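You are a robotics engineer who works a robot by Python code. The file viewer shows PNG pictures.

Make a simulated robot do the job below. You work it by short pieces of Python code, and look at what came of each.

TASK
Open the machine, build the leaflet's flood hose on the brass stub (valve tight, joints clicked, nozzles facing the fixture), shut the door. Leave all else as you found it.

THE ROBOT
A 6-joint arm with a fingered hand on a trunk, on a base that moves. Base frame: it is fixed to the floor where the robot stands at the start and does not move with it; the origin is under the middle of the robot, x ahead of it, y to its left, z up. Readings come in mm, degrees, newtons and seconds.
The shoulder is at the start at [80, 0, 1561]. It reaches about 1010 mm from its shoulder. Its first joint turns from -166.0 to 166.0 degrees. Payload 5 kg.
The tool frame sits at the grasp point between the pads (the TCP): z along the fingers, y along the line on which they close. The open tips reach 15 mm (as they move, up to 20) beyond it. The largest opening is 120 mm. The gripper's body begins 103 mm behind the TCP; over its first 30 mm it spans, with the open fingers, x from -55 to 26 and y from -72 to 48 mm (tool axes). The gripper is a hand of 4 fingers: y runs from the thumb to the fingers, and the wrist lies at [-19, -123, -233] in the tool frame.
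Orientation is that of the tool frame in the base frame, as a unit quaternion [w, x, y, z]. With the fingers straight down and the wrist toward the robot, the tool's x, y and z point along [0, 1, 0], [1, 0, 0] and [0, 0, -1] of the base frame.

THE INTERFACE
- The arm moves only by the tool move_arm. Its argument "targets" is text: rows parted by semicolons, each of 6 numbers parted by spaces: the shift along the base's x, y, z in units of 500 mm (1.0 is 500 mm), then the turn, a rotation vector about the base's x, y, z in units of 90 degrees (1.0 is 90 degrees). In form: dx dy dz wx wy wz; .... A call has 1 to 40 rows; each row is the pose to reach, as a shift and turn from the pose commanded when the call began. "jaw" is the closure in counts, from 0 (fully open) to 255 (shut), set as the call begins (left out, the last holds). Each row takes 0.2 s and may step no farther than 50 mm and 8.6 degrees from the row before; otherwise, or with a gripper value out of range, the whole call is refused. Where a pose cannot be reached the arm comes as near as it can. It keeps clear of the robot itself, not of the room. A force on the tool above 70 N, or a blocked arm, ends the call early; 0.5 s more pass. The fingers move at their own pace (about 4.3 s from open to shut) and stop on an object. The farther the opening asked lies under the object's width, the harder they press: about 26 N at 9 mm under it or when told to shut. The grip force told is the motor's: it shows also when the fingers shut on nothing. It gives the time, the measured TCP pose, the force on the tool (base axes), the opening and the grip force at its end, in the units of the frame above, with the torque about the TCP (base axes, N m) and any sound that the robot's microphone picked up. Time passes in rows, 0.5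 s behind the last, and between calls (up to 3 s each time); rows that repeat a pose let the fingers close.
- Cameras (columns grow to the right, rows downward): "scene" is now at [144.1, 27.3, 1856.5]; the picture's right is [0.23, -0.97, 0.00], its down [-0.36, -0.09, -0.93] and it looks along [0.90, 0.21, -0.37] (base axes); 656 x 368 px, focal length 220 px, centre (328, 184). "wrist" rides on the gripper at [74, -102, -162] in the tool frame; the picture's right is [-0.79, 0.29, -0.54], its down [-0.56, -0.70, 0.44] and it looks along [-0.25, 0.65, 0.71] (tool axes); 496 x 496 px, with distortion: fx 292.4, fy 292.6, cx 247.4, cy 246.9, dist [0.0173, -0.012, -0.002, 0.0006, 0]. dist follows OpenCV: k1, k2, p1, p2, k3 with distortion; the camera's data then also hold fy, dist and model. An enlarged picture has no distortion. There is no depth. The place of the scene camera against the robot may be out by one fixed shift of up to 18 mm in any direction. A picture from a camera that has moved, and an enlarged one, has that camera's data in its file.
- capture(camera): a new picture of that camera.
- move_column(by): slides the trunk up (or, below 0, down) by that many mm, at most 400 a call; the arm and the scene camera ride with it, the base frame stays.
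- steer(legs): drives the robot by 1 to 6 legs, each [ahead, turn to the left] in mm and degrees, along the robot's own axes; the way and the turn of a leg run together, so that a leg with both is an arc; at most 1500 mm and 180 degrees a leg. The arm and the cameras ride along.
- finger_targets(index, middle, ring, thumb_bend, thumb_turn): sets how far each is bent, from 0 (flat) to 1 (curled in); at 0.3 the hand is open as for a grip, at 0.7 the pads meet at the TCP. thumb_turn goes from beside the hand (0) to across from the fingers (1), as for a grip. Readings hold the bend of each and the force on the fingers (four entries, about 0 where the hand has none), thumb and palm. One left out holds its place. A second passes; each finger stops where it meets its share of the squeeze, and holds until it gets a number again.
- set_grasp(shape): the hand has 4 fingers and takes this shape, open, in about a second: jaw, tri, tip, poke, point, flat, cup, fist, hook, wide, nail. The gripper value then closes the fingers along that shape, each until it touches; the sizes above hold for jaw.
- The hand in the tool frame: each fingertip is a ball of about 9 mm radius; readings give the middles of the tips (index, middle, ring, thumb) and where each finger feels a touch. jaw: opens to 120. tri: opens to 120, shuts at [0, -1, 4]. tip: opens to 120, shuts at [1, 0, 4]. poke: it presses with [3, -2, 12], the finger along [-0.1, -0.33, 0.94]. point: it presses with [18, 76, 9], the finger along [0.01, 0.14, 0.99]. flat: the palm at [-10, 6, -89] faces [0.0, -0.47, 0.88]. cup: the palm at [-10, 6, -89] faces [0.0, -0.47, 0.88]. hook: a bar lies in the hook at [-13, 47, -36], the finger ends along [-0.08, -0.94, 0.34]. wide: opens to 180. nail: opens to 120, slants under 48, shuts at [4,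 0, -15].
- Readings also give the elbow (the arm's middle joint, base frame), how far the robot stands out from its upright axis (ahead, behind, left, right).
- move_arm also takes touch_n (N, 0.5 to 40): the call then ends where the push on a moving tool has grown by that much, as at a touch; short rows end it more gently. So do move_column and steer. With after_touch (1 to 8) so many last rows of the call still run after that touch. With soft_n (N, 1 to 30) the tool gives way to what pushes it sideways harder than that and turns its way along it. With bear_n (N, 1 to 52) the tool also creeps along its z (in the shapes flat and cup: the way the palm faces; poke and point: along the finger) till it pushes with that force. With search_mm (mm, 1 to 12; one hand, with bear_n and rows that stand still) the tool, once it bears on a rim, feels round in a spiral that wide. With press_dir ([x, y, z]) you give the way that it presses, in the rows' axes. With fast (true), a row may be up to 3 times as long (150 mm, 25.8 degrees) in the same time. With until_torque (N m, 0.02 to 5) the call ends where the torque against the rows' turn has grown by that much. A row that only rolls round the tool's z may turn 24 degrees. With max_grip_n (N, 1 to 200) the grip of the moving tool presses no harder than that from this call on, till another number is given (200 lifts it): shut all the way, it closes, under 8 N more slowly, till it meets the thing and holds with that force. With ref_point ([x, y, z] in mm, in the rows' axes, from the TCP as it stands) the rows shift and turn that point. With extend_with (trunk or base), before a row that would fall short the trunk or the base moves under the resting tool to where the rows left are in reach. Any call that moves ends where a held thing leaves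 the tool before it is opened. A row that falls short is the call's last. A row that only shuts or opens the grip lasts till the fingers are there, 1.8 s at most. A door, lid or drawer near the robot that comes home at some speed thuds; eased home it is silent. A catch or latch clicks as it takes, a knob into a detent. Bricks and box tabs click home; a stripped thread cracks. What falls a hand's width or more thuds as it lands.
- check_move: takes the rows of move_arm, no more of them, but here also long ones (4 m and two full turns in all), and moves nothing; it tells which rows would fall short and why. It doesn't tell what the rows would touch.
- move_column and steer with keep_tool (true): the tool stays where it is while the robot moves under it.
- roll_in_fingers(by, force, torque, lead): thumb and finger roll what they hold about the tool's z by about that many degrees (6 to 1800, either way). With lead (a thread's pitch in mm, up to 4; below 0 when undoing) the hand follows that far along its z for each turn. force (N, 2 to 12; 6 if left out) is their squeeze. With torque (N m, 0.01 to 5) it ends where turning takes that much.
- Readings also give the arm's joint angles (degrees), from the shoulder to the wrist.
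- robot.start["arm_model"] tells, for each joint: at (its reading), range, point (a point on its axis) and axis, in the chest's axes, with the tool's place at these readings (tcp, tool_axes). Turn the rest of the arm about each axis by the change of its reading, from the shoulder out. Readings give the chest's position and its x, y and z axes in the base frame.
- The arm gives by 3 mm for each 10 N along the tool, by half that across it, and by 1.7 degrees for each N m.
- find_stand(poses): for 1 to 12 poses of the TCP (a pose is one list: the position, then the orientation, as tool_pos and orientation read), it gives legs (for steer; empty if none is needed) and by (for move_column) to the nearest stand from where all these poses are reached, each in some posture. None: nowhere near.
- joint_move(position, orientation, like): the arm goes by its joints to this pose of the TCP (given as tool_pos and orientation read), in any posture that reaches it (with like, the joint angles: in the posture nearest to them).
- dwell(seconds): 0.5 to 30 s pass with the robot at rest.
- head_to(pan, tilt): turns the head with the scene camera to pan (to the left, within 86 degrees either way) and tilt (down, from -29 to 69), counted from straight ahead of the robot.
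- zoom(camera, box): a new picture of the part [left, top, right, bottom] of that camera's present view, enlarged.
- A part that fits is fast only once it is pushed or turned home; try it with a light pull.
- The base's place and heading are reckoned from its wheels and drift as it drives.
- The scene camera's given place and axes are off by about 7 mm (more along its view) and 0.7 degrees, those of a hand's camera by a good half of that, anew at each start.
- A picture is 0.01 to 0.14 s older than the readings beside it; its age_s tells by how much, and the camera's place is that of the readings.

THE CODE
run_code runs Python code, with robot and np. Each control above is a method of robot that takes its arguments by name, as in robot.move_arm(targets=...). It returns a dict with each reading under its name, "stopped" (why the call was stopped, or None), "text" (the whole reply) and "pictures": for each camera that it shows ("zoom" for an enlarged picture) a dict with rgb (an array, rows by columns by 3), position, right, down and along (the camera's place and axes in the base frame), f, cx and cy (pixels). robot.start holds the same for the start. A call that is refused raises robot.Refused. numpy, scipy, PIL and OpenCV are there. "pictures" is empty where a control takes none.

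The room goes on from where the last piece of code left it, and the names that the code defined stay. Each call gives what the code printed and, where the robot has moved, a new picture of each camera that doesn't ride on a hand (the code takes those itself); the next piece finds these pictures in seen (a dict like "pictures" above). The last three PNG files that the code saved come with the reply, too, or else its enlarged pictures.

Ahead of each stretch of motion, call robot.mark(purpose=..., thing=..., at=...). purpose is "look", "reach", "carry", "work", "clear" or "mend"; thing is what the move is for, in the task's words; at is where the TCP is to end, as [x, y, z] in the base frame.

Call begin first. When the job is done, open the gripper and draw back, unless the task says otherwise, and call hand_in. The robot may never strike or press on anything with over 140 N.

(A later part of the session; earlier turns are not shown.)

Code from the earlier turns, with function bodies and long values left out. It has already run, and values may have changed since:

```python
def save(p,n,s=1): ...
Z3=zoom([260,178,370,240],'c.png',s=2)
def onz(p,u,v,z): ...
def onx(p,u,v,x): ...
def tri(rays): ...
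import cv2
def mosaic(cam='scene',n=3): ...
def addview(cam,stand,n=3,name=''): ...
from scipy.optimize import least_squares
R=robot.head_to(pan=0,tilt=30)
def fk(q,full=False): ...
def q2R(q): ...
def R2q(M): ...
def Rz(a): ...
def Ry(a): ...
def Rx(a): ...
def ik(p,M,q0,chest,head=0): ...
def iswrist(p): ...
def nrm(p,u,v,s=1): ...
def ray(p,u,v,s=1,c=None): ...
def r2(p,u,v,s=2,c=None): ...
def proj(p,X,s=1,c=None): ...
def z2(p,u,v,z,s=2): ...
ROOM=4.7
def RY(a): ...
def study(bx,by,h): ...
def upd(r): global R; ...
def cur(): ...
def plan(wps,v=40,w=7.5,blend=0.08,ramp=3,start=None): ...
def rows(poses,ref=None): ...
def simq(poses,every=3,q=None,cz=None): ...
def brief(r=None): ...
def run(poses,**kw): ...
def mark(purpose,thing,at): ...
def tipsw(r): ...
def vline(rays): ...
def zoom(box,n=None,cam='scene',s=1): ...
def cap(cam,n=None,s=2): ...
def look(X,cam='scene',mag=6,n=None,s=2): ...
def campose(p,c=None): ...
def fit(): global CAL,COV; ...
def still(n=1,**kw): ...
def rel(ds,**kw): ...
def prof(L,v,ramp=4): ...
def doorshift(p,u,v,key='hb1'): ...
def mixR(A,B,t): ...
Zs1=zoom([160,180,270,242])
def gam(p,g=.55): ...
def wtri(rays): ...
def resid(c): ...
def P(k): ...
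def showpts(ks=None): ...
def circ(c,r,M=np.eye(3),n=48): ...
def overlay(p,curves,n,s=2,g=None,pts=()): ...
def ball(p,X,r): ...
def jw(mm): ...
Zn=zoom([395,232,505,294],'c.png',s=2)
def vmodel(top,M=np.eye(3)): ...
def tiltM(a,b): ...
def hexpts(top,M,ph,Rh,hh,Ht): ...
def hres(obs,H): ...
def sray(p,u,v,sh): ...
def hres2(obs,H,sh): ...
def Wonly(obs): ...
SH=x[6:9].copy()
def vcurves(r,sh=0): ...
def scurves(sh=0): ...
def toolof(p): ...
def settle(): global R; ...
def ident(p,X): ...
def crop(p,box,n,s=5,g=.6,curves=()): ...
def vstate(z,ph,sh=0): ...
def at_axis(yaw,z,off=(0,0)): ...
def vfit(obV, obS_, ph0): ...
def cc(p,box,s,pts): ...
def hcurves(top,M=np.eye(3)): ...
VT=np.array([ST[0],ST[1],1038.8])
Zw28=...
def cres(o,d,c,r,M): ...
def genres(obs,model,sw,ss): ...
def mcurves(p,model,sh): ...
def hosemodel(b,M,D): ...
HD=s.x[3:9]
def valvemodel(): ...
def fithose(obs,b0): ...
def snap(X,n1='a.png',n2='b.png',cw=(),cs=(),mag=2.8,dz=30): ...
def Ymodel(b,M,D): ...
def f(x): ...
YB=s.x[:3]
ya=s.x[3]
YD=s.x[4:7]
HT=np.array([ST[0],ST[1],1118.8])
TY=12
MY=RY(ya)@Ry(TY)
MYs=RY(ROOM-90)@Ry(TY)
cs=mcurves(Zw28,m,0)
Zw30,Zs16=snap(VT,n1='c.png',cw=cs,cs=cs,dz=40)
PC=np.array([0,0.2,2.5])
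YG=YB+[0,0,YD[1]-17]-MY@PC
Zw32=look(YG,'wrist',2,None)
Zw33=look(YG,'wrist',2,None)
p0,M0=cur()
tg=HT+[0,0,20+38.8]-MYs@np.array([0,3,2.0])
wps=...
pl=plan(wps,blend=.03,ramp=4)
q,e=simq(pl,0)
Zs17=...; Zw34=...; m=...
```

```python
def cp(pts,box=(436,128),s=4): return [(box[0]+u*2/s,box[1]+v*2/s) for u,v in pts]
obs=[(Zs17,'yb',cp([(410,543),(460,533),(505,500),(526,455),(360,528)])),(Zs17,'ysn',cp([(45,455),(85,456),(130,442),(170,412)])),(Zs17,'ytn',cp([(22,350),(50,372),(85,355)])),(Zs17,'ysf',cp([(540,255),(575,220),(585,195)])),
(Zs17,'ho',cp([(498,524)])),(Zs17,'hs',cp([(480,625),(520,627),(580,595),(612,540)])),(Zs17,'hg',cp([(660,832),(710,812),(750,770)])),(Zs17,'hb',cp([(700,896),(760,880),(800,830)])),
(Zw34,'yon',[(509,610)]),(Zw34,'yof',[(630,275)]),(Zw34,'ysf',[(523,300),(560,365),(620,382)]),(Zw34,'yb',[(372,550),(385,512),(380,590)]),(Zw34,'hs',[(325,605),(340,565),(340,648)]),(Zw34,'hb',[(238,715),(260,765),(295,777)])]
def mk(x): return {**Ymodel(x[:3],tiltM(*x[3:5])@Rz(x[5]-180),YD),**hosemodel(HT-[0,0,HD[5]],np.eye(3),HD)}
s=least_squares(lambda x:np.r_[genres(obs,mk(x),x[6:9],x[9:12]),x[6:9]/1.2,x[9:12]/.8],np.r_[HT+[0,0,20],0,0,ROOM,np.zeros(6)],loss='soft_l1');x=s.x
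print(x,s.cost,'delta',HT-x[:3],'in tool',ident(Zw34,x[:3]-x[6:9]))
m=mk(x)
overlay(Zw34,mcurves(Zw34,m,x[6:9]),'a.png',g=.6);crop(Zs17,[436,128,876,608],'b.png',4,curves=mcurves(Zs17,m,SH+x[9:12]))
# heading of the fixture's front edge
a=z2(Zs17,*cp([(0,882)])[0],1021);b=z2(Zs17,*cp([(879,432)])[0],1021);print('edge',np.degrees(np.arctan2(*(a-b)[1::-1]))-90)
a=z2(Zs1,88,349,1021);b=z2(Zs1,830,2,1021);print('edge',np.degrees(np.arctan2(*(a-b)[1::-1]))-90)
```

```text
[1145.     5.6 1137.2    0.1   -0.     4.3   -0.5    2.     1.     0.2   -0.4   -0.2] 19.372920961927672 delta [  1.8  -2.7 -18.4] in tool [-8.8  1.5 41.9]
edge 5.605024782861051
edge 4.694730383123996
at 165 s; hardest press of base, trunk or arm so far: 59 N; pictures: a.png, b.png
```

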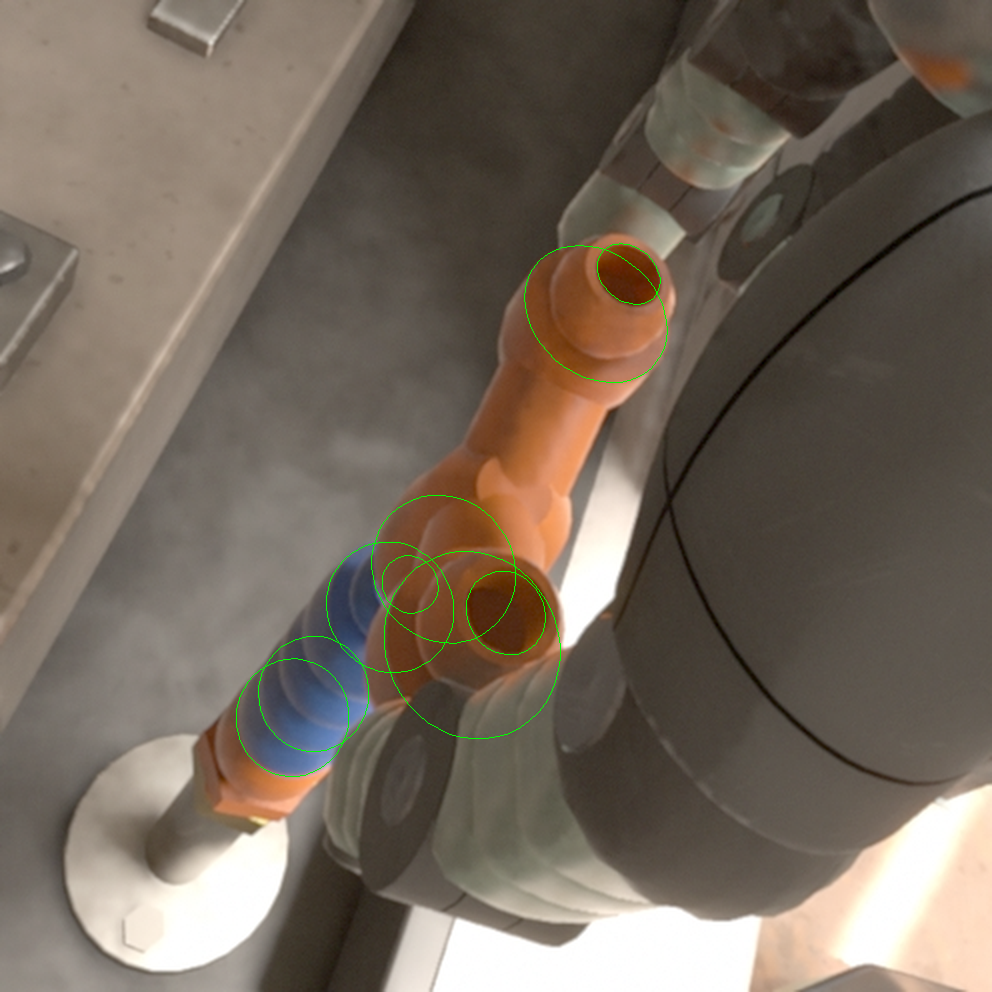

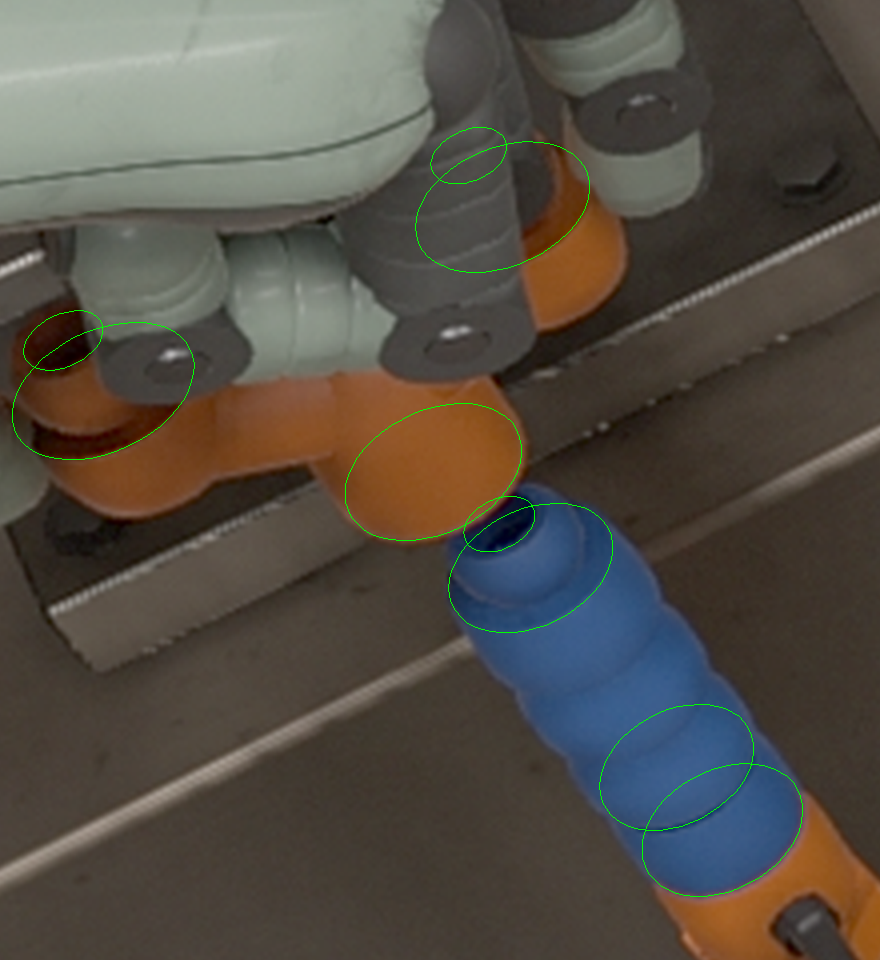

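```python
d=HT-x[:3]
rel([np.r_[d[:2]*f,z,0,0,0.5*f] for f,z in ((.4,-2.5),(.85,-7),(1,-12),(1,d[2]+2.5))])
mark('work','Y piece',(1147,3,1148))
rel([(0,0,-1)]*10,bear_n=5,press_dir=[0,0,-1])
m=Ymodel(HT-[0,0,11.3],Rz(ROOM-180),YD);cs=mcurves(Zw28,m,0)
Zw35,Zs18=snap(HT,cw=cs,cs=cs,dz=20,mag=2.4)
```

```text
t 166.3 pos [1146.8, 3.0, 1162.9] yaw -84.8 z [ 11.5   1.  -56.1] | stopped: None
   ft_force: [0.1, -0.2, 0.6] | ft_torque: [-0.03, -0.02, 0.0] | grip_width: 74.3 | gripper_force: 12.1 | bend: [0.44, 1.0, 1.0, 0.46, 1.0] | finger forces: [11.4, 0.0, 0.0, 0.0, 11.3, 0.0] | fingertips: [[0.2, 47.2, 5.8], [-12.2, -1.5, -68.1], [-32.5, -4.9, -78.3], [-0.7, -46.4, 3.5]] | touch: [[-0.9, 41.4, 4.5], -, -, [-1.3, -38.8, 4.2]] | joint angles: [-37.8, 40.7, 0.0, 74.7, -41.4, -109.5, 92.2] | joints allow a turn about the tool's z of: [10.0, -250.0] | robot x, y, heading: [407.9, -67.7, -17.8] | chest position: [411.8, -66.4, 1558.8] | hardest press of base, trunk or arm so far: 59 N | stops so far: 1
t 168.7 pos [1147.0, 3.1, 1146.3] yaw -85.0 z [ 11.8   1.1 -56.1] | stopped: None
   ft_force: [1.2, 0.4, 4.2] | mean force: [0.36, 0.22, 1.53] | ft_torque: [0.05, 0.01, -0.11] | grip_width: 74.7 | gripper_force: 12.0 | bend: [0.44, 1.0, 1.0, 0.46, 1.0] | finger forces: [10.7, 0.0, 0.0, 0.1, 12.0, 0.1] | fingertips: [[1.5, 46.4, 4.5], [-12.2, -1.5, -68.1], [-32.5, -4.9, -78.3], [-0.7, -46.4, 3.5]] | touch: [[0.3, 41.2, 4.1], -, -, [-0.7, -39.0, 3.8]] | joint angles: [-37.8, 40.0, 0.0, 73.5, -41.0, -107.9, 93.8] | joints allow a turn about the tool's z of: [20.0, -240.0] | robot x, y, heading: [407.8, -67.7, -17.8] | chest position: [411.5, -66.3, 1558.8] | heard: snap | hardest press of base, trunk or arm so far: 59 N | stops so far: 1
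at 169 s; hardest press of base, trunk or arm so far: 59 N; pictures: scene, a.png, b.png
```

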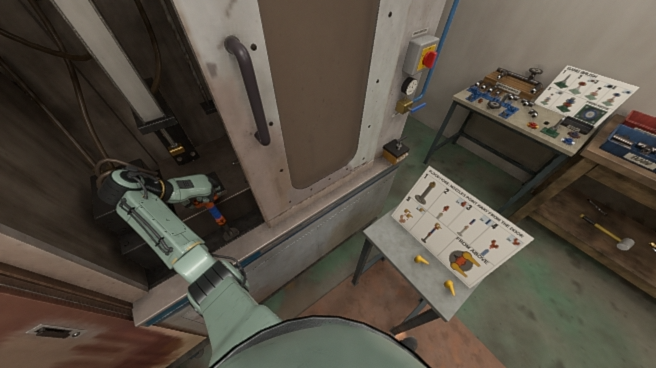

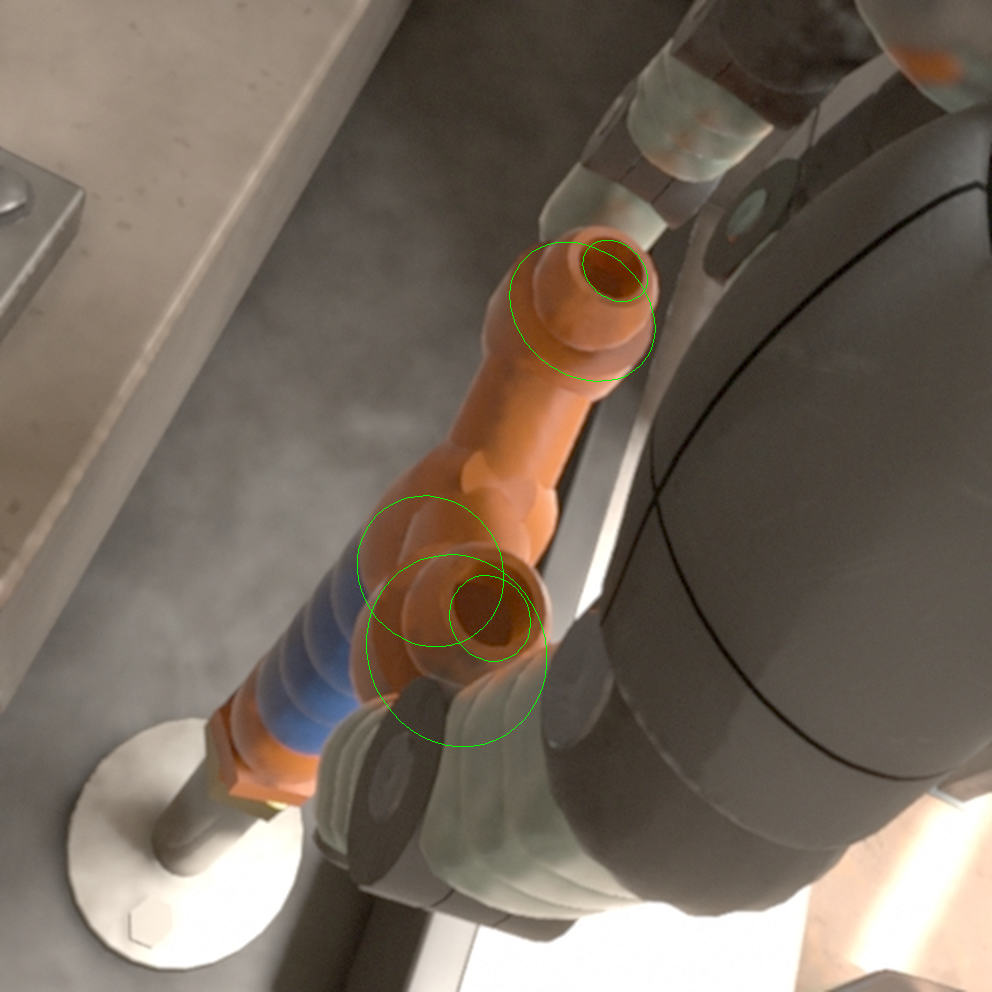

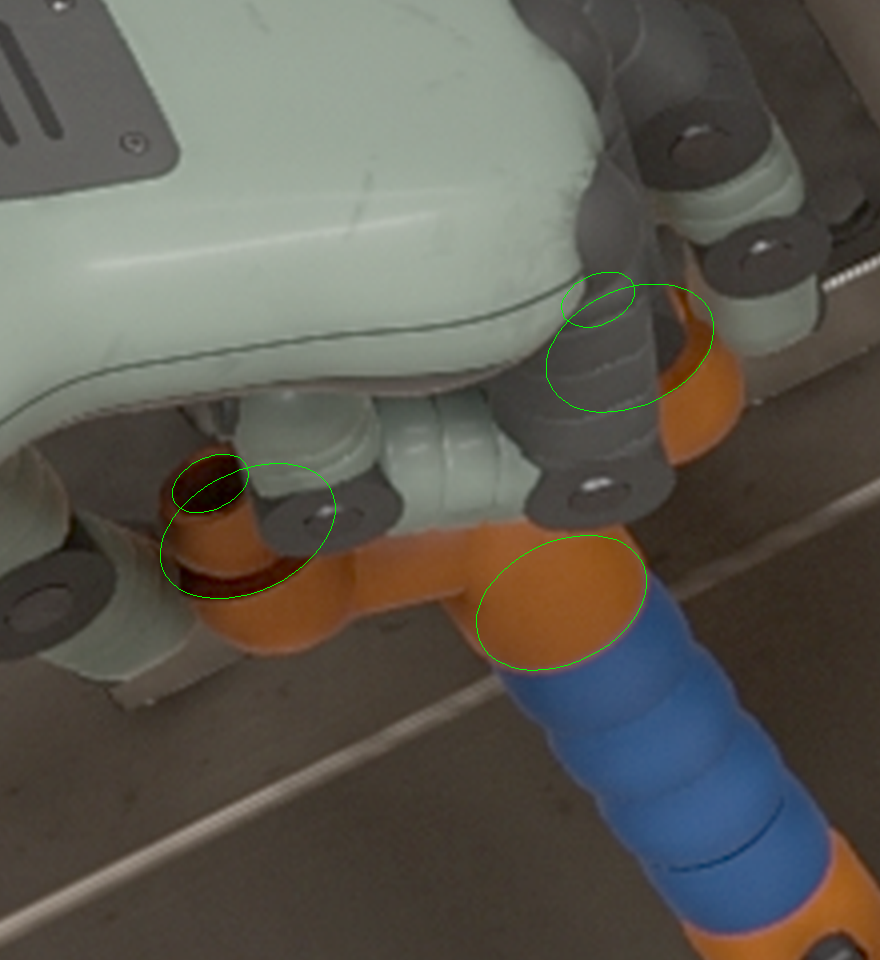

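```python
rel([(0.3,0,2),(0.5,0,4),(0.5,0,5.2)]+[(0.5,0,5.2)]*2)
Zn3=look((540,-655,870),'scene',6,None)
crop(Zn3,[380,100,960,620],'a.png',4,g=1)
crop(Zn,[280,140,900,700],'b.png',3,g=1)
crop(Z3,[520,260,940,520],'c.png',5,g=1)
```

```text
t 169.7 pos [1148.2, 2.6, 1150.4] yaw -85.0 z [ 11.6   1.1 -56.1] | stopped: None
   ft_force: [0.0, 0.9, -0.6] | mean force: [-0.25, 0.14, -0.34] | ft_torque: [0.02, 0.0, -0.01] | grip_width: 74.6 | gripper_force: 11.9 | bend: [0.44, 1.0, 1.0, 0.46, 1.0] | finger forces: [10.7, 0.0, 0.1, 0.0, 10.6, 0.1] | fingertips: [[1.5, 46.4, 4.5], [-12.2, -1.5, -68.1], [-32.5, -4.9, -78.3], [-0.7, -45.7, 3.6]] | touch: [[0.2, 41.7, 5.6], -, -, [-2.1, -39.0, 2.0]] | joint angles: [-37.8, 40.3, 0.0, 73.5, -41.0, -108.2, 93.5] | joints allow a turn about the tool's z of: [20.0, -240.0] | robot x, y, heading: [407.8, -67.7, -17.8] | chest position: [411.9, -66.5, 1558.8] | heard: pop | hardest press of base, trunk or arm so far: 59 N | stops so far: 1
at 170 s; hardest press of base, trunk or arm so far: 59 N; pictures: scene, a.png, b.png, c.png
```

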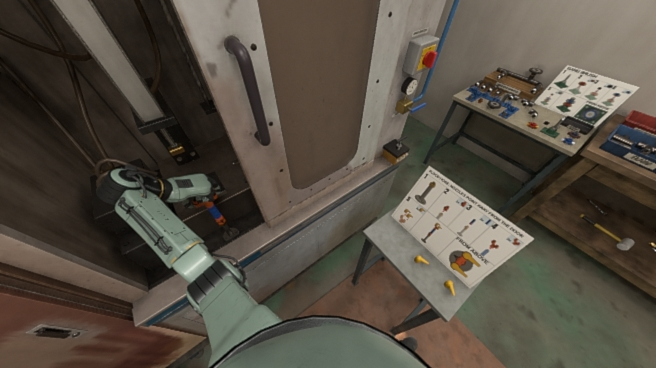

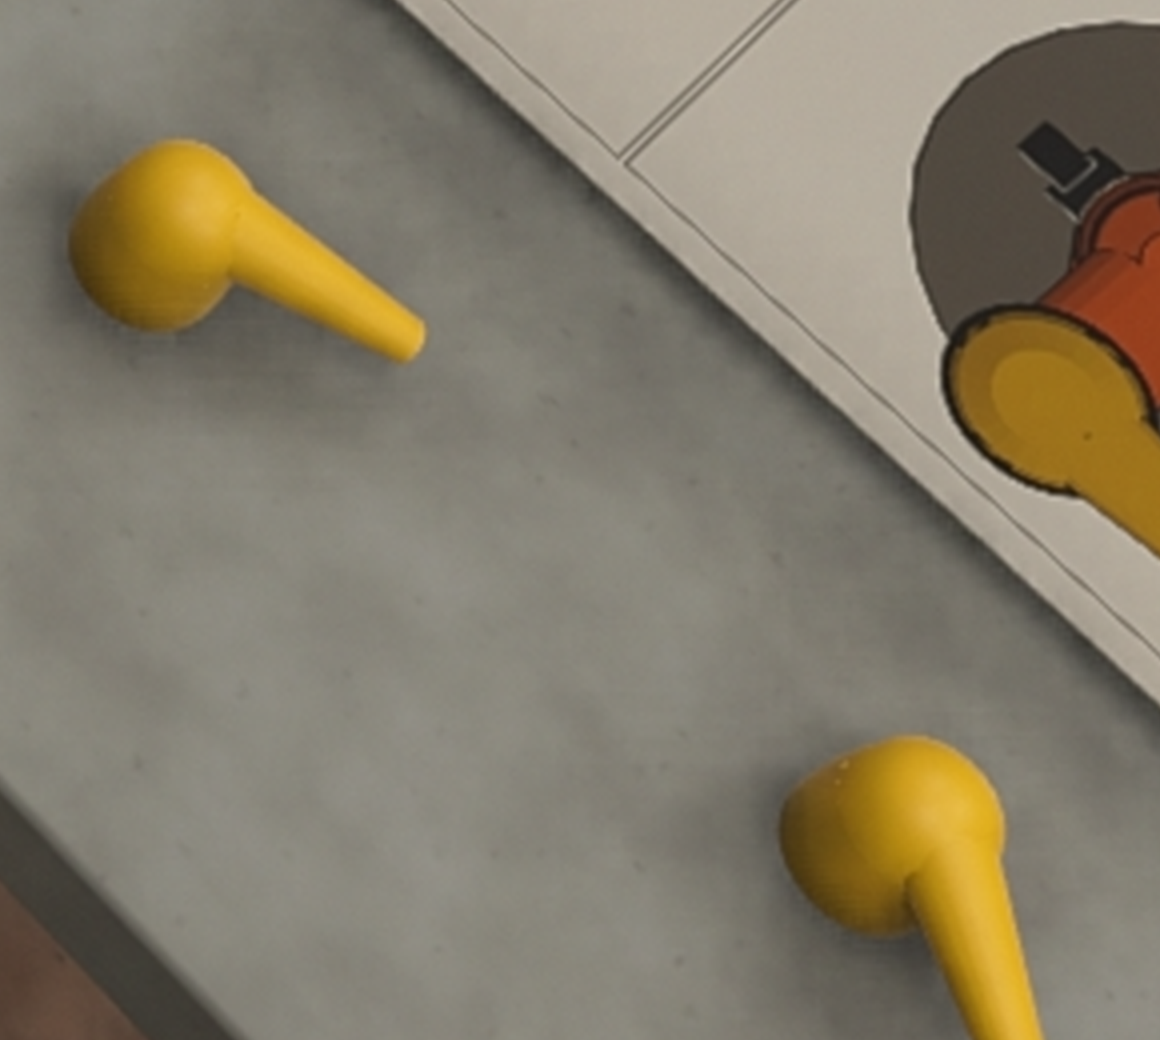

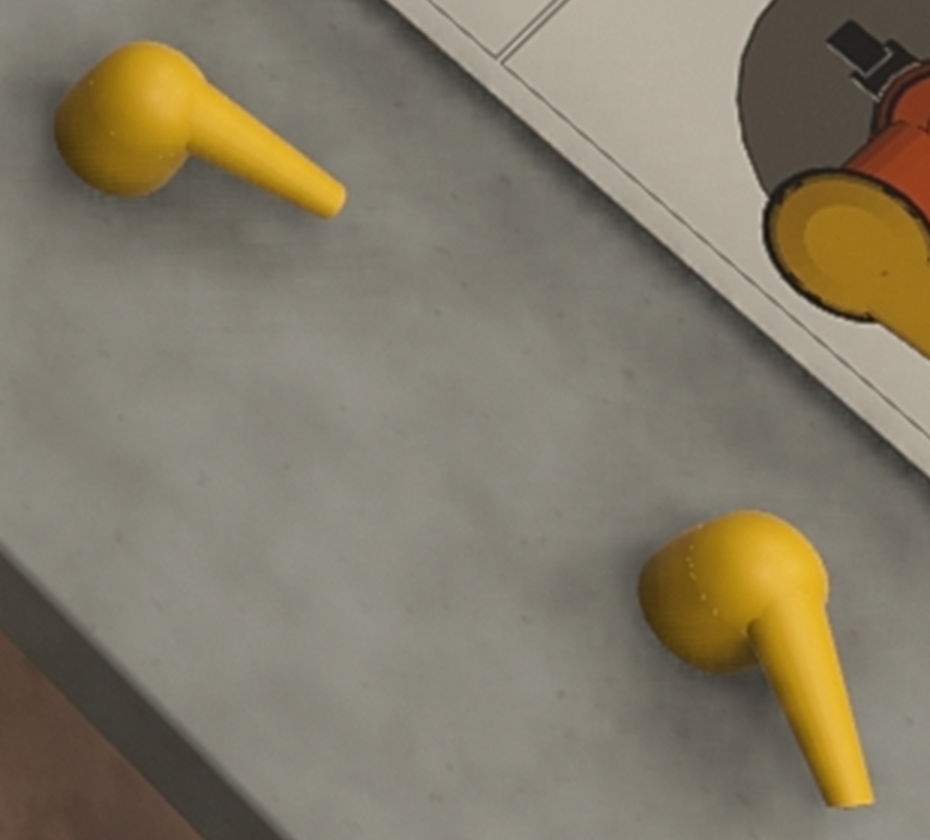

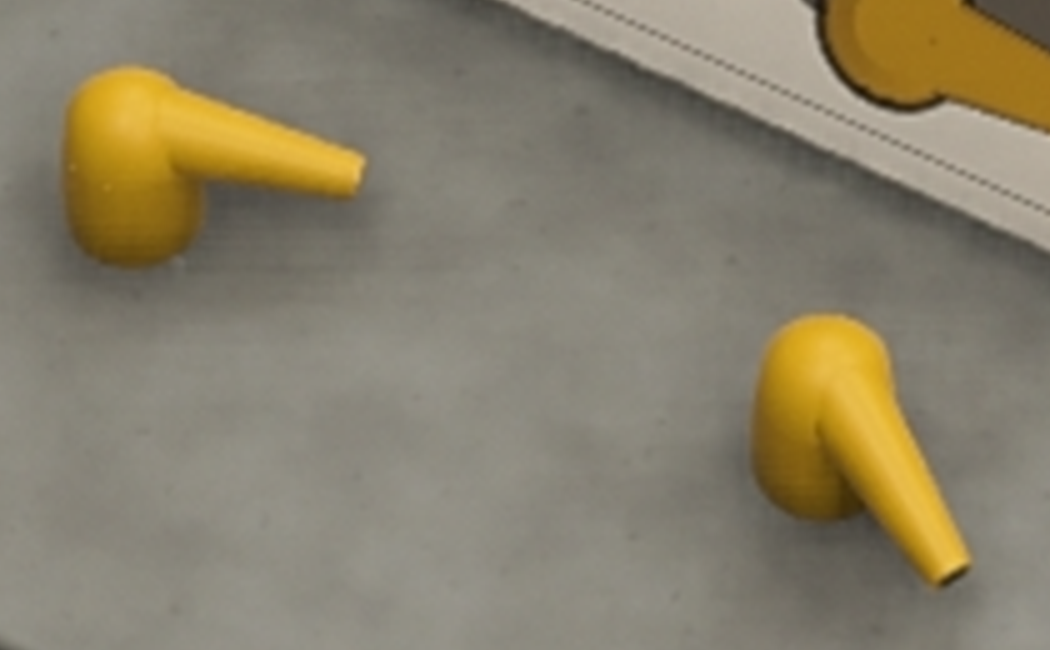

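```python
m={**Ymodel(HT-[0,0,11.3],Rz(ROOM-180),YD),**hosemodel(HT-[0,0,HD[5]],np.eye(3),HD)};cs=mcurves(Zw28,m,0)
Zw36,Zs19=snap(HT,cw=cs,cs=cs,dz=-30,mag=2.4)
```

```text
at 170 s; hardest press of base, trunk or arm so far: 59 N; pictures: a.png, b.png
```

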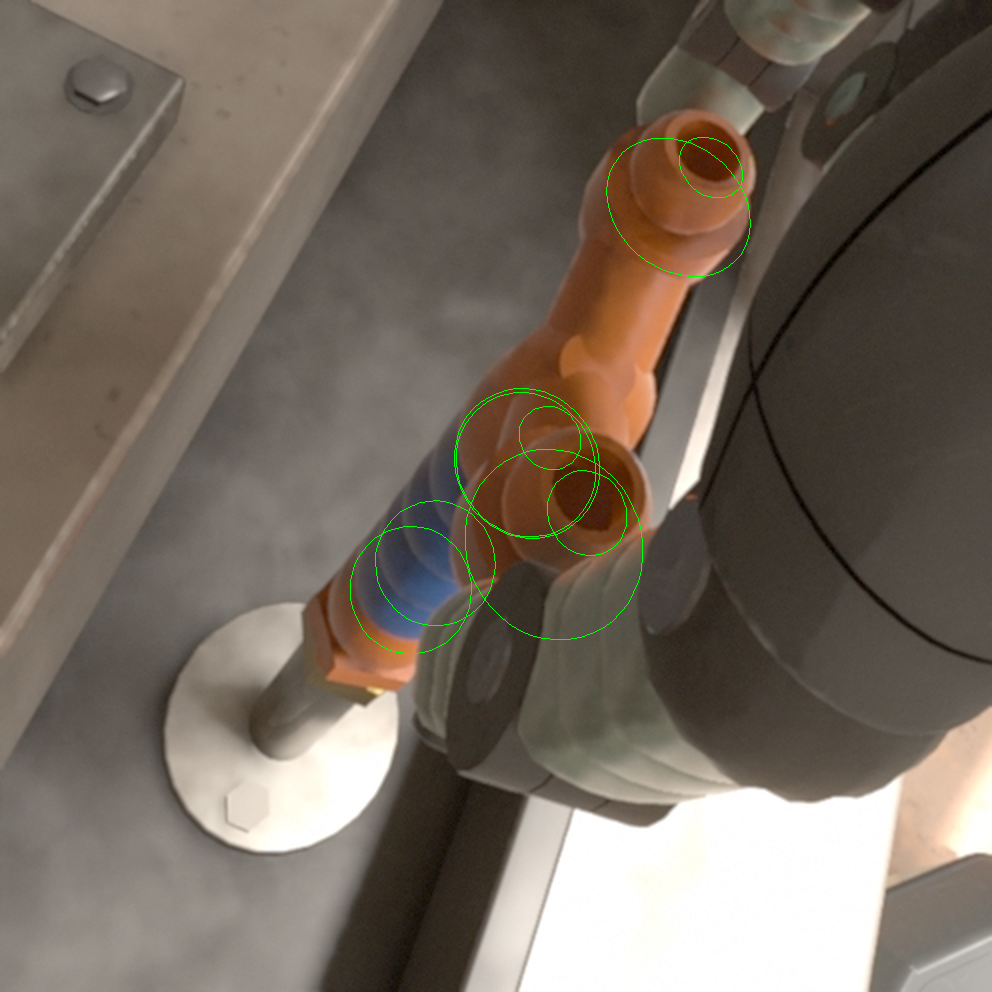

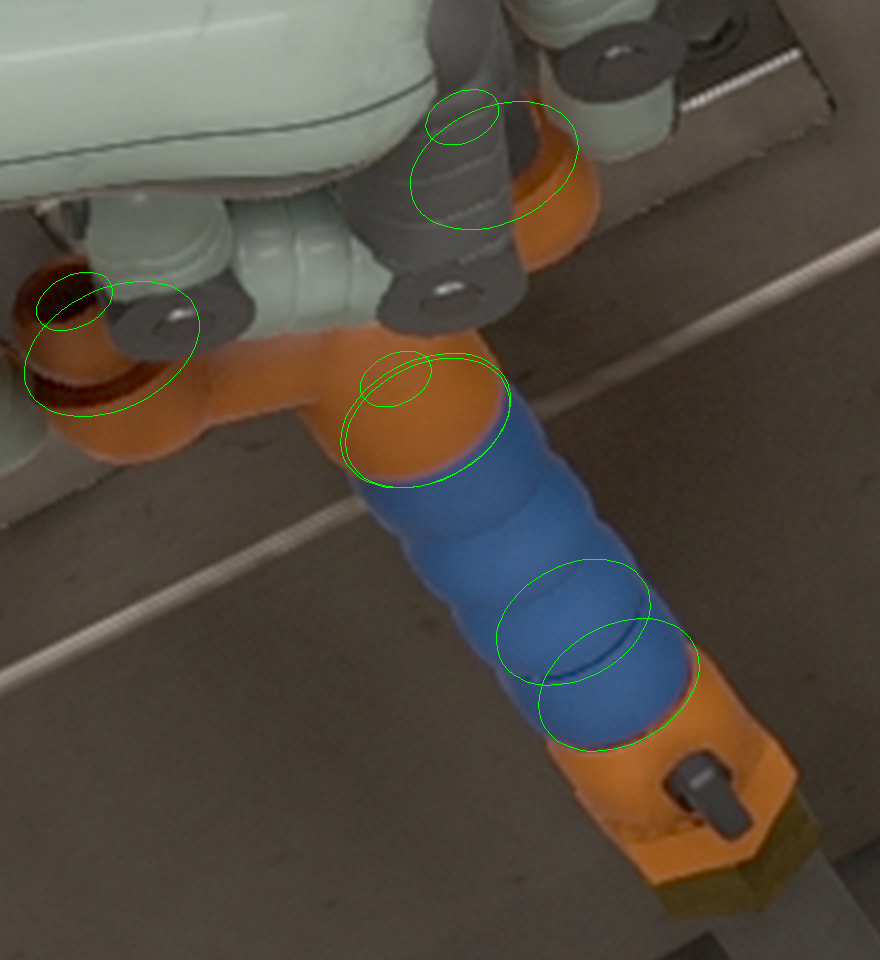

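```python
def patch(p,X,w=90,h=130,s=6,g=.6):
    u,v=proj(p,X)[0];A=np.array([[s,0,s*(w/2-u)],[0,s,s*(h/2-v)]],float)
    return cv2.warpAffine(gam(p,g),A,(w*s,h*s),flags=cv2.INTER_CUBIC)
X=VT+[0,0,20]-SH
save(np.hstack([patch(Zs16,X,110,130,4),patch(Zs18,X,110,130,4),patch(Zs19,X,110,130,4)]),'a.png')
X=VT+[0,0,-18]-SH
save(np.hstack([patch(Zs16,X,70,70,6),patch(Zs18,X,70,70,6),patch(Zs19,X,70,70,6)]),'b.png')
```

```text
at 170 s; hardest press of base, trunk or arm so far: 59 N; pictures: a.png, b.png
```

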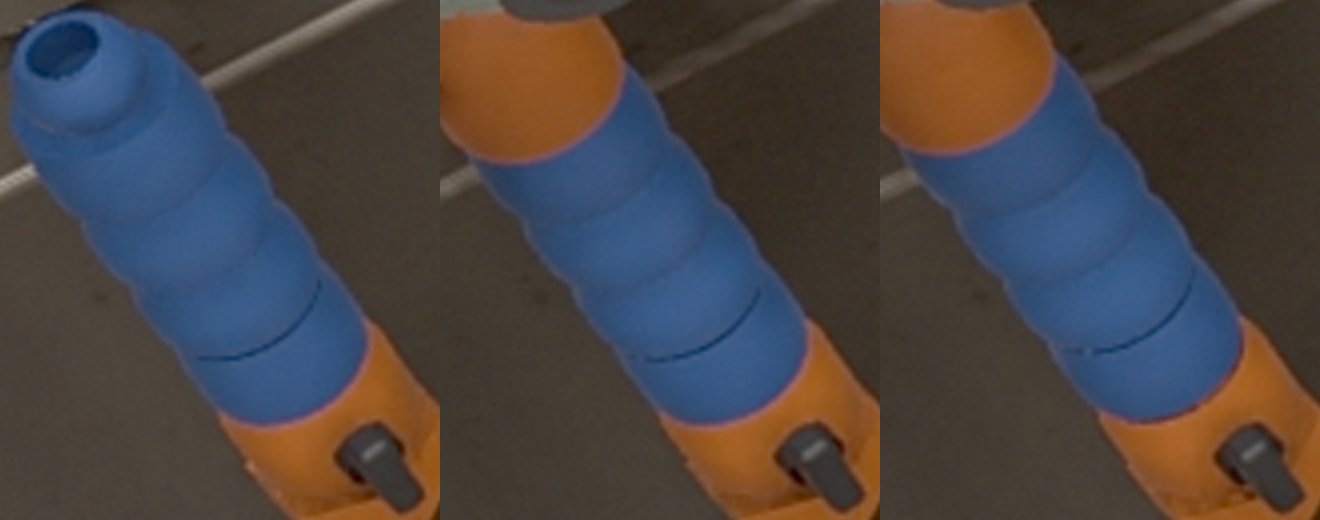

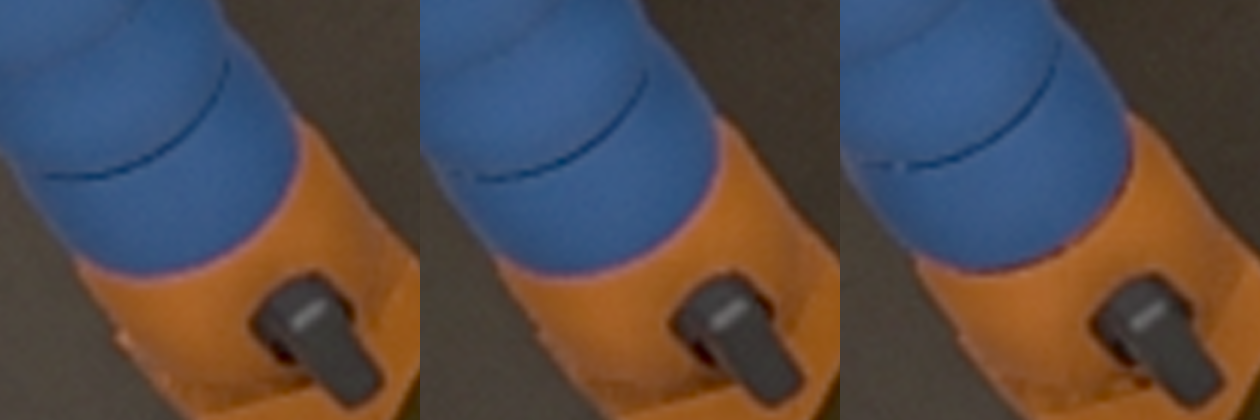

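```python
mark('mend','blue hose',(1147,3,1146))
rel([(0,0,3),(0,0,8),(0,0,12)])
Zs20=look(VT+[0,0,30],'scene',6,None)
rel([(0,0,-2),(0,0,-4)]+[(0,0,-5)]*10,bear_n=9,press_dir=[0,0,-1])
Zs21=look(VT+[0,0,30],'scene',6,None)
X=VT+[0,0,20]-SH
save(np.hstack([patch(Zs18,X,110,150,4),patch(Zs20,X,110,150,4),patch(Zs21,X,110,150,4)]),'a.png')
```

```text
t 170.9 pos [1146.4, 1.4, 1162.6] yaw -84.9 z [ 11.7   1.  -56.1] | stopped: None
   ft_force: [0.6, -0.2, -0.6] | ft_torque: [-0.02, -0.05, 0.01] | grip_width: 75.5 | gripper_force: 11.5 | bend: [0.44, 1.0, 1.0, 0.46, 1.0] | finger forces: [10.9, 0.0, 0.0, 0.0, 10.9, 0.0] | fingertips: [[0.2, 46.8, 5.2], [-12.2, -1.5, -68.1], [-32.5, -4.9, -78.3], [0.2, -45.9, 4.2]] | touch: [[-1.4, 41.0, 5.1], -, -, [-1.3, -39.6, 2.5]] | joint angles: [-37.8, 40.7, 0.0, 74.6, -41.4, -109.3, 92.4] | joints allow a turn about the tool's z of: [10.0, -250.0] | robot x, y, heading: [407.8, -67.7, -17.8] | chest position: [411.9, -66.4, 1558.8] | hardest press of base, trunk or arm so far: 59 N | stops so far: 1
t 173.5 pos [1146.7, 2.2, 1147.7] yaw -85.0 z [ 12.1   1.  -56. ] | stopped: None
   ft_force: [-0.8, 1.6, 7.7] | mean force: [-0.6, 1.69, 8.12] | ft_torque: [-0.04, 0.01, -0.08] | grip_width: 75.5 | gripper_force: 11.9 | bend: [0.44, 1.0, 1.0, 0.46, 1.0] | finger forces: [10.0, 0.0, 0.0, 0.0, 12.2, 0.0] | fingertips: [[0.2, 46.8, 5.2], [-12.2, -1.5, -68.1], [-32.5, -4.9, -78.3], [1.1, -46.6, 4.6]] | touch: [[-1.2, 41.4, 5.5], -, -, [-0.2, -40.5, 2.6]] | joint angles: [-37.7, 40.0, 0.0, 73.2, -41.0, -107.5, 94.0] | joints allow a turn about the tool's z of: [20.0, -240.0] | robot x, y, heading: [407.8, -67.7, -17.8] | chest position: [410.3, -65.0, 1559.8] | heard: snap | hardest press of base, trunk or arm so far: 59 N | stops so far: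 1
at 174 s; hardest press of base, trunk or arm so far: 59 N; pictures: scene, a.png
```

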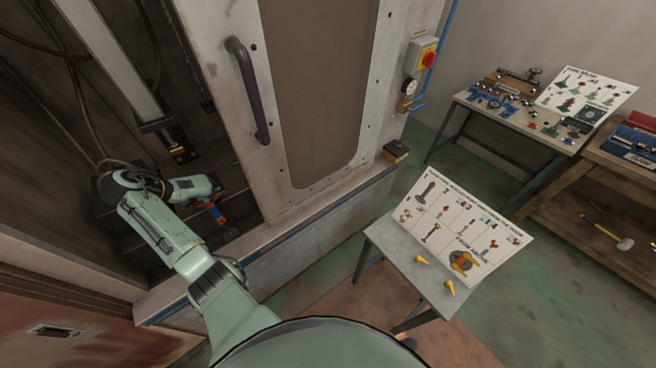

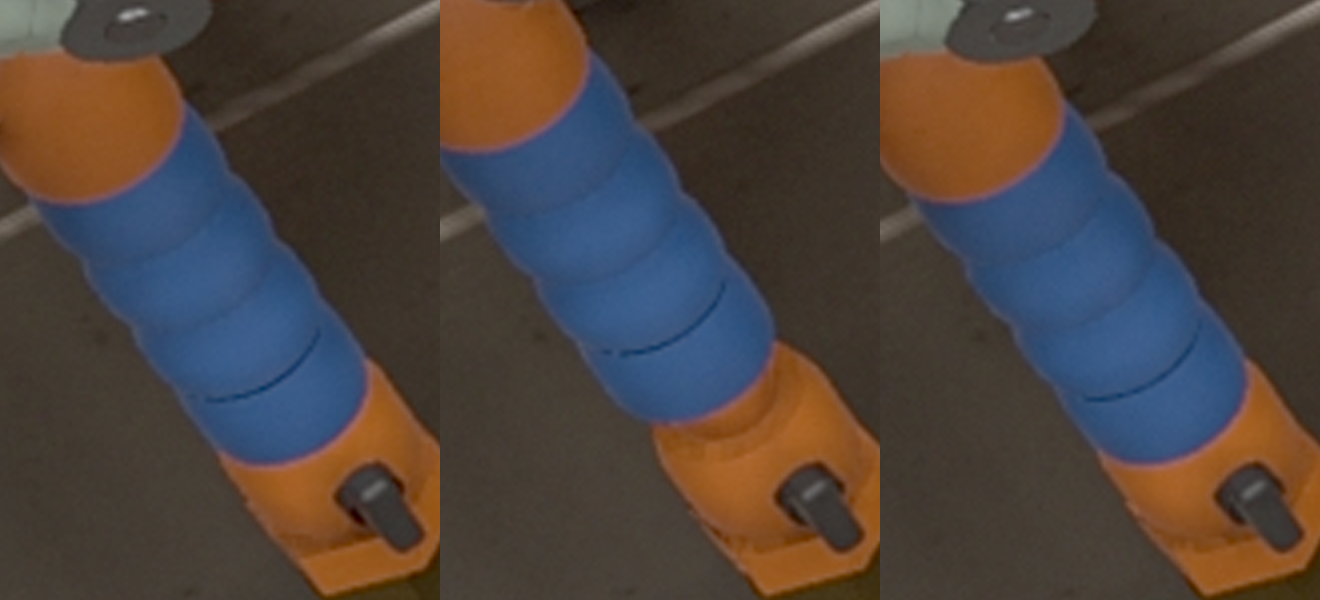

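```python
mark('work','Y piece',(1147,3,1150))
rel([(-0.2,0.4,2),(-0.5,0.8,4),(-0.8,1.0,5.5)]+[(-0.8,1.0,5.5)]*2)
```

```text
t 174.6 pos [1146.4, 3.3, 1148.0] yaw -84.9 z [ 11.7   0.9 -56.1] | stopped: None
   ft_force: [-0.1, -0.7, 0.0] | mean force: [0.37, -0.15, 0.8] | ft_torque: [-0.06, 0.01, 0.0] | grip_width: 75.8 | gripper_force: 12.2 | bend: [0.44, 1.0, 1.0, 0.46, 1.0] | finger forces: [11.4, 0.0, 0.0, 0.0, 10.7, 0.0] | fingertips: [[0.8, 47.2, 4.5], [-12.2, -1.5, -68.1], [-32.5, -4.9, -78.3], [-0.2, -46.0, 2.4]] | touch: [[0.0, 40.7, 5.2], -, -, [-1.6, -38.9, 2.6]] | joint angles: [-37.9, 39.9, 0.0, 73.6, -41.1, -108.1, 93.6] | joints allow a turn about the tool's z of: [20.0, -250.0] | robot x, y, heading: [407.9, -67.7, -17.8] | chest position: [412.5, -65.3, 1559.1] | heard: pop | hardest press of base, trunk or arm so far: 59 N | stops so far: 1
at 175 s; hardest press of base, trunk or arm so far: 59 N; pictures: scene
```

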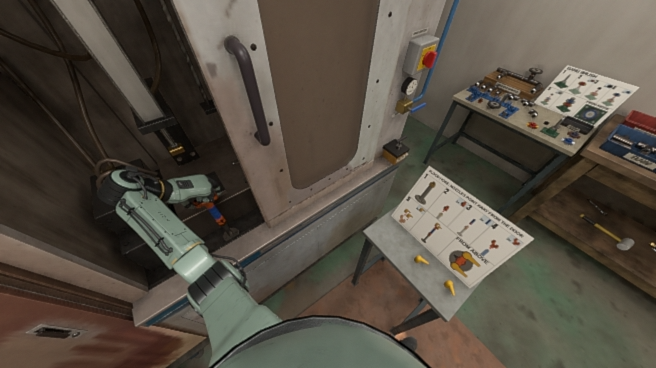

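```python
Zs22=look(VT+[0,0,30],'scene',6,None)
X=VT+[0,0,30]-SH
save(np.hstack([patch(Zs21,X,130,160,5),patch(Zs22,X,130,160,5)]),'a.png')
Zw37=look(HT+[0,0,-30],'wrist',2.4,None);overlay(Zw37,cs,'b.png',g=.6)
a=patch(Zs21,X,130,160,5).astype(int);b=patch(Zs22,X,130,160,5).astype(int)
save(np.clip(128+2*(a-b),0,255).astype(np.uint8),'c.png')
```

```text
at 175 s; hardest press of base, trunk or arm so far: 59 N; pictures: a.png, b.png, c.png
```

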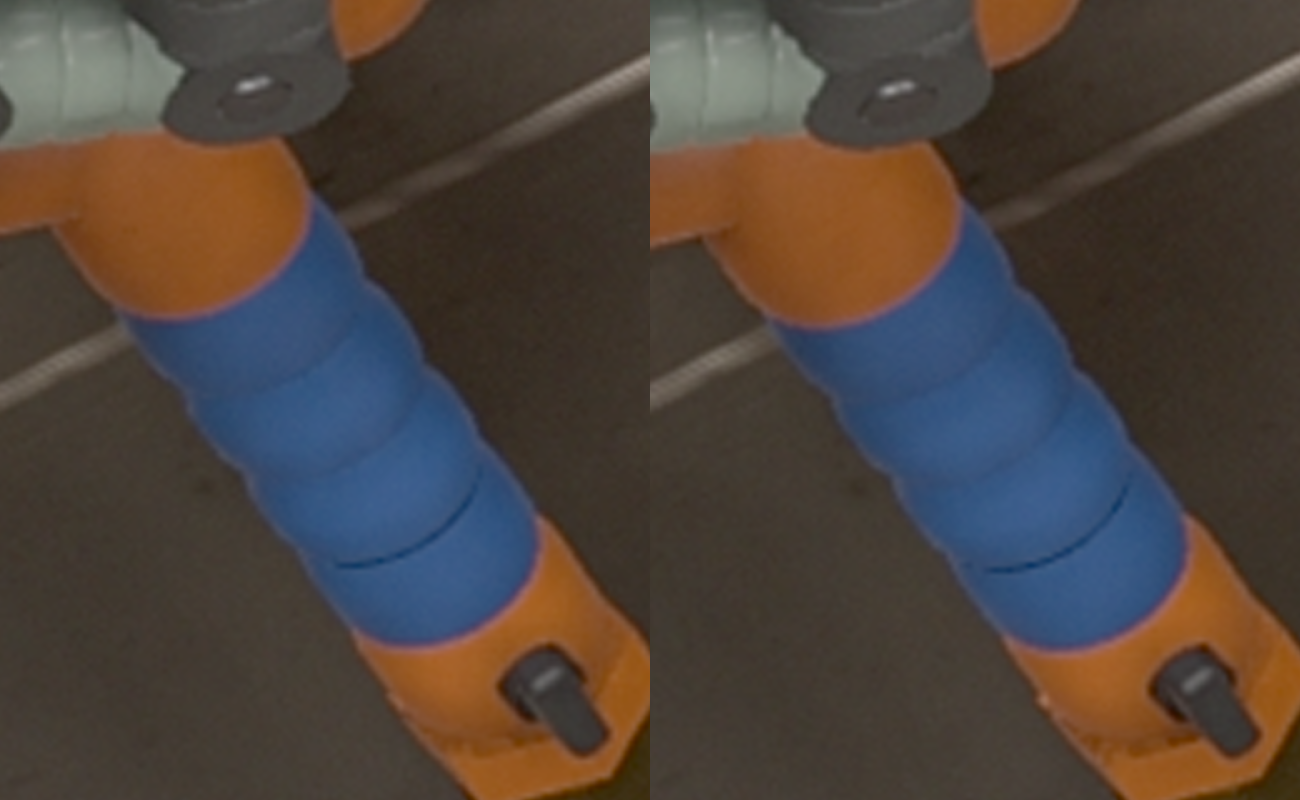

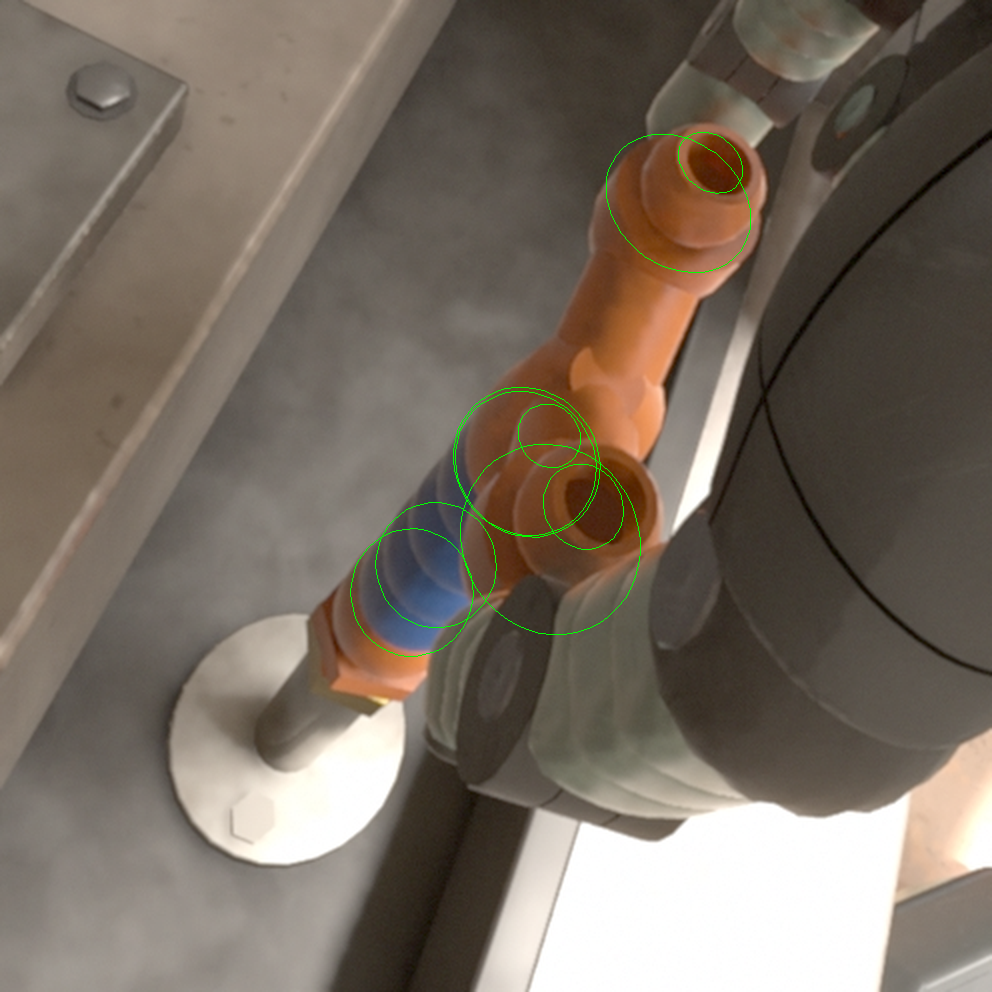

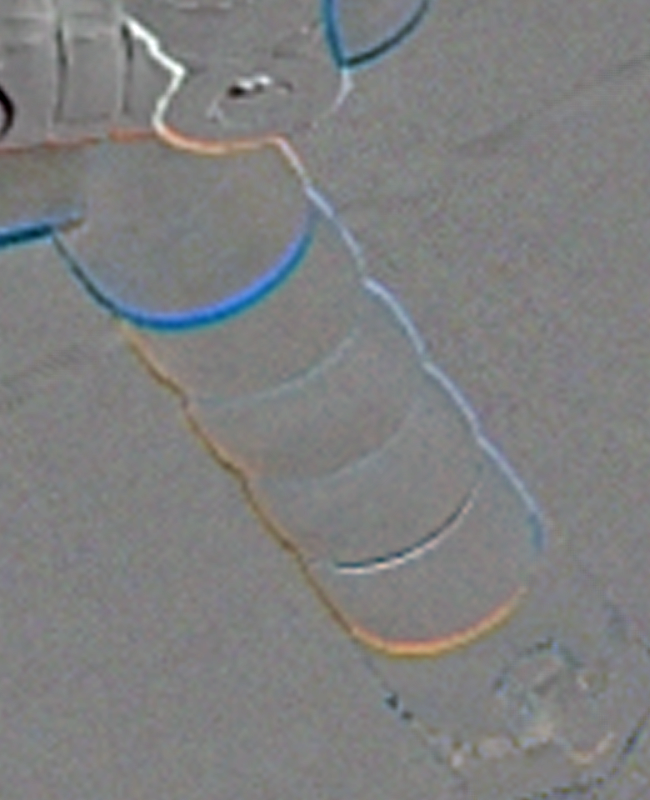

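```python
mark('mend','blue hose',(1147,3,1147))
rel([(0.3,0,2),(0.7,-0.1,6),(0.9,-0.1,10),(0.9,-0.1,13),(0.9,-0.1,14)],max_grip_n=6)
Zs23=look(VT+[0,0,30],'scene',6,None)
X=VT+[0,0,30]-SH
save(np.hstack([patch(Zs21,X,130,170,4),patch(Zs23,X,130,170,4)]),'a.png')
```

```text
t 175.9 pos [1148.4, 2.8, 1162.5] yaw -84.9 z [ 11.7   1.  -56.1] | stopped: None
   ft_force: [0.0, 0.7, -0.6] | ft_torque: [0.02, -0.03, 0.01] | grip_width: 76.7 | gripper_force: 6.3 | bend: [0.44, 1.0, 1.0, 0.45, 1.0] | finger forces: [5.7, 0.0, 0.0, 0.0, 5.6, 0.0] | fingertips: [[-0.2, 47.2, 5.3], [-12.2, -1.5, -68.1], [-32.5, -4.9, -78.3], [-0.1, -47.0, 4.3]] | touch: [[-1.1, 41.0, 5.6], -, -, [-0.9, -39.7, 3.7]] | joint angles: [-37.7, 40.8, 0.0, 74.4, -41.3, -109.2, 92.5] | joints allow a turn about the tool's z of: [10.0, -250.0] | robot x, y, heading: [407.8, -67.7, -17.8] | chest position: [412.7, -65.2, 1559.2] | hardest press of base, trunk or arm so far: 59 N | stops so far: 1
at 176 s; hardest press of base, trunk or arm so far: 59 N; pictures: scene, a.png
```

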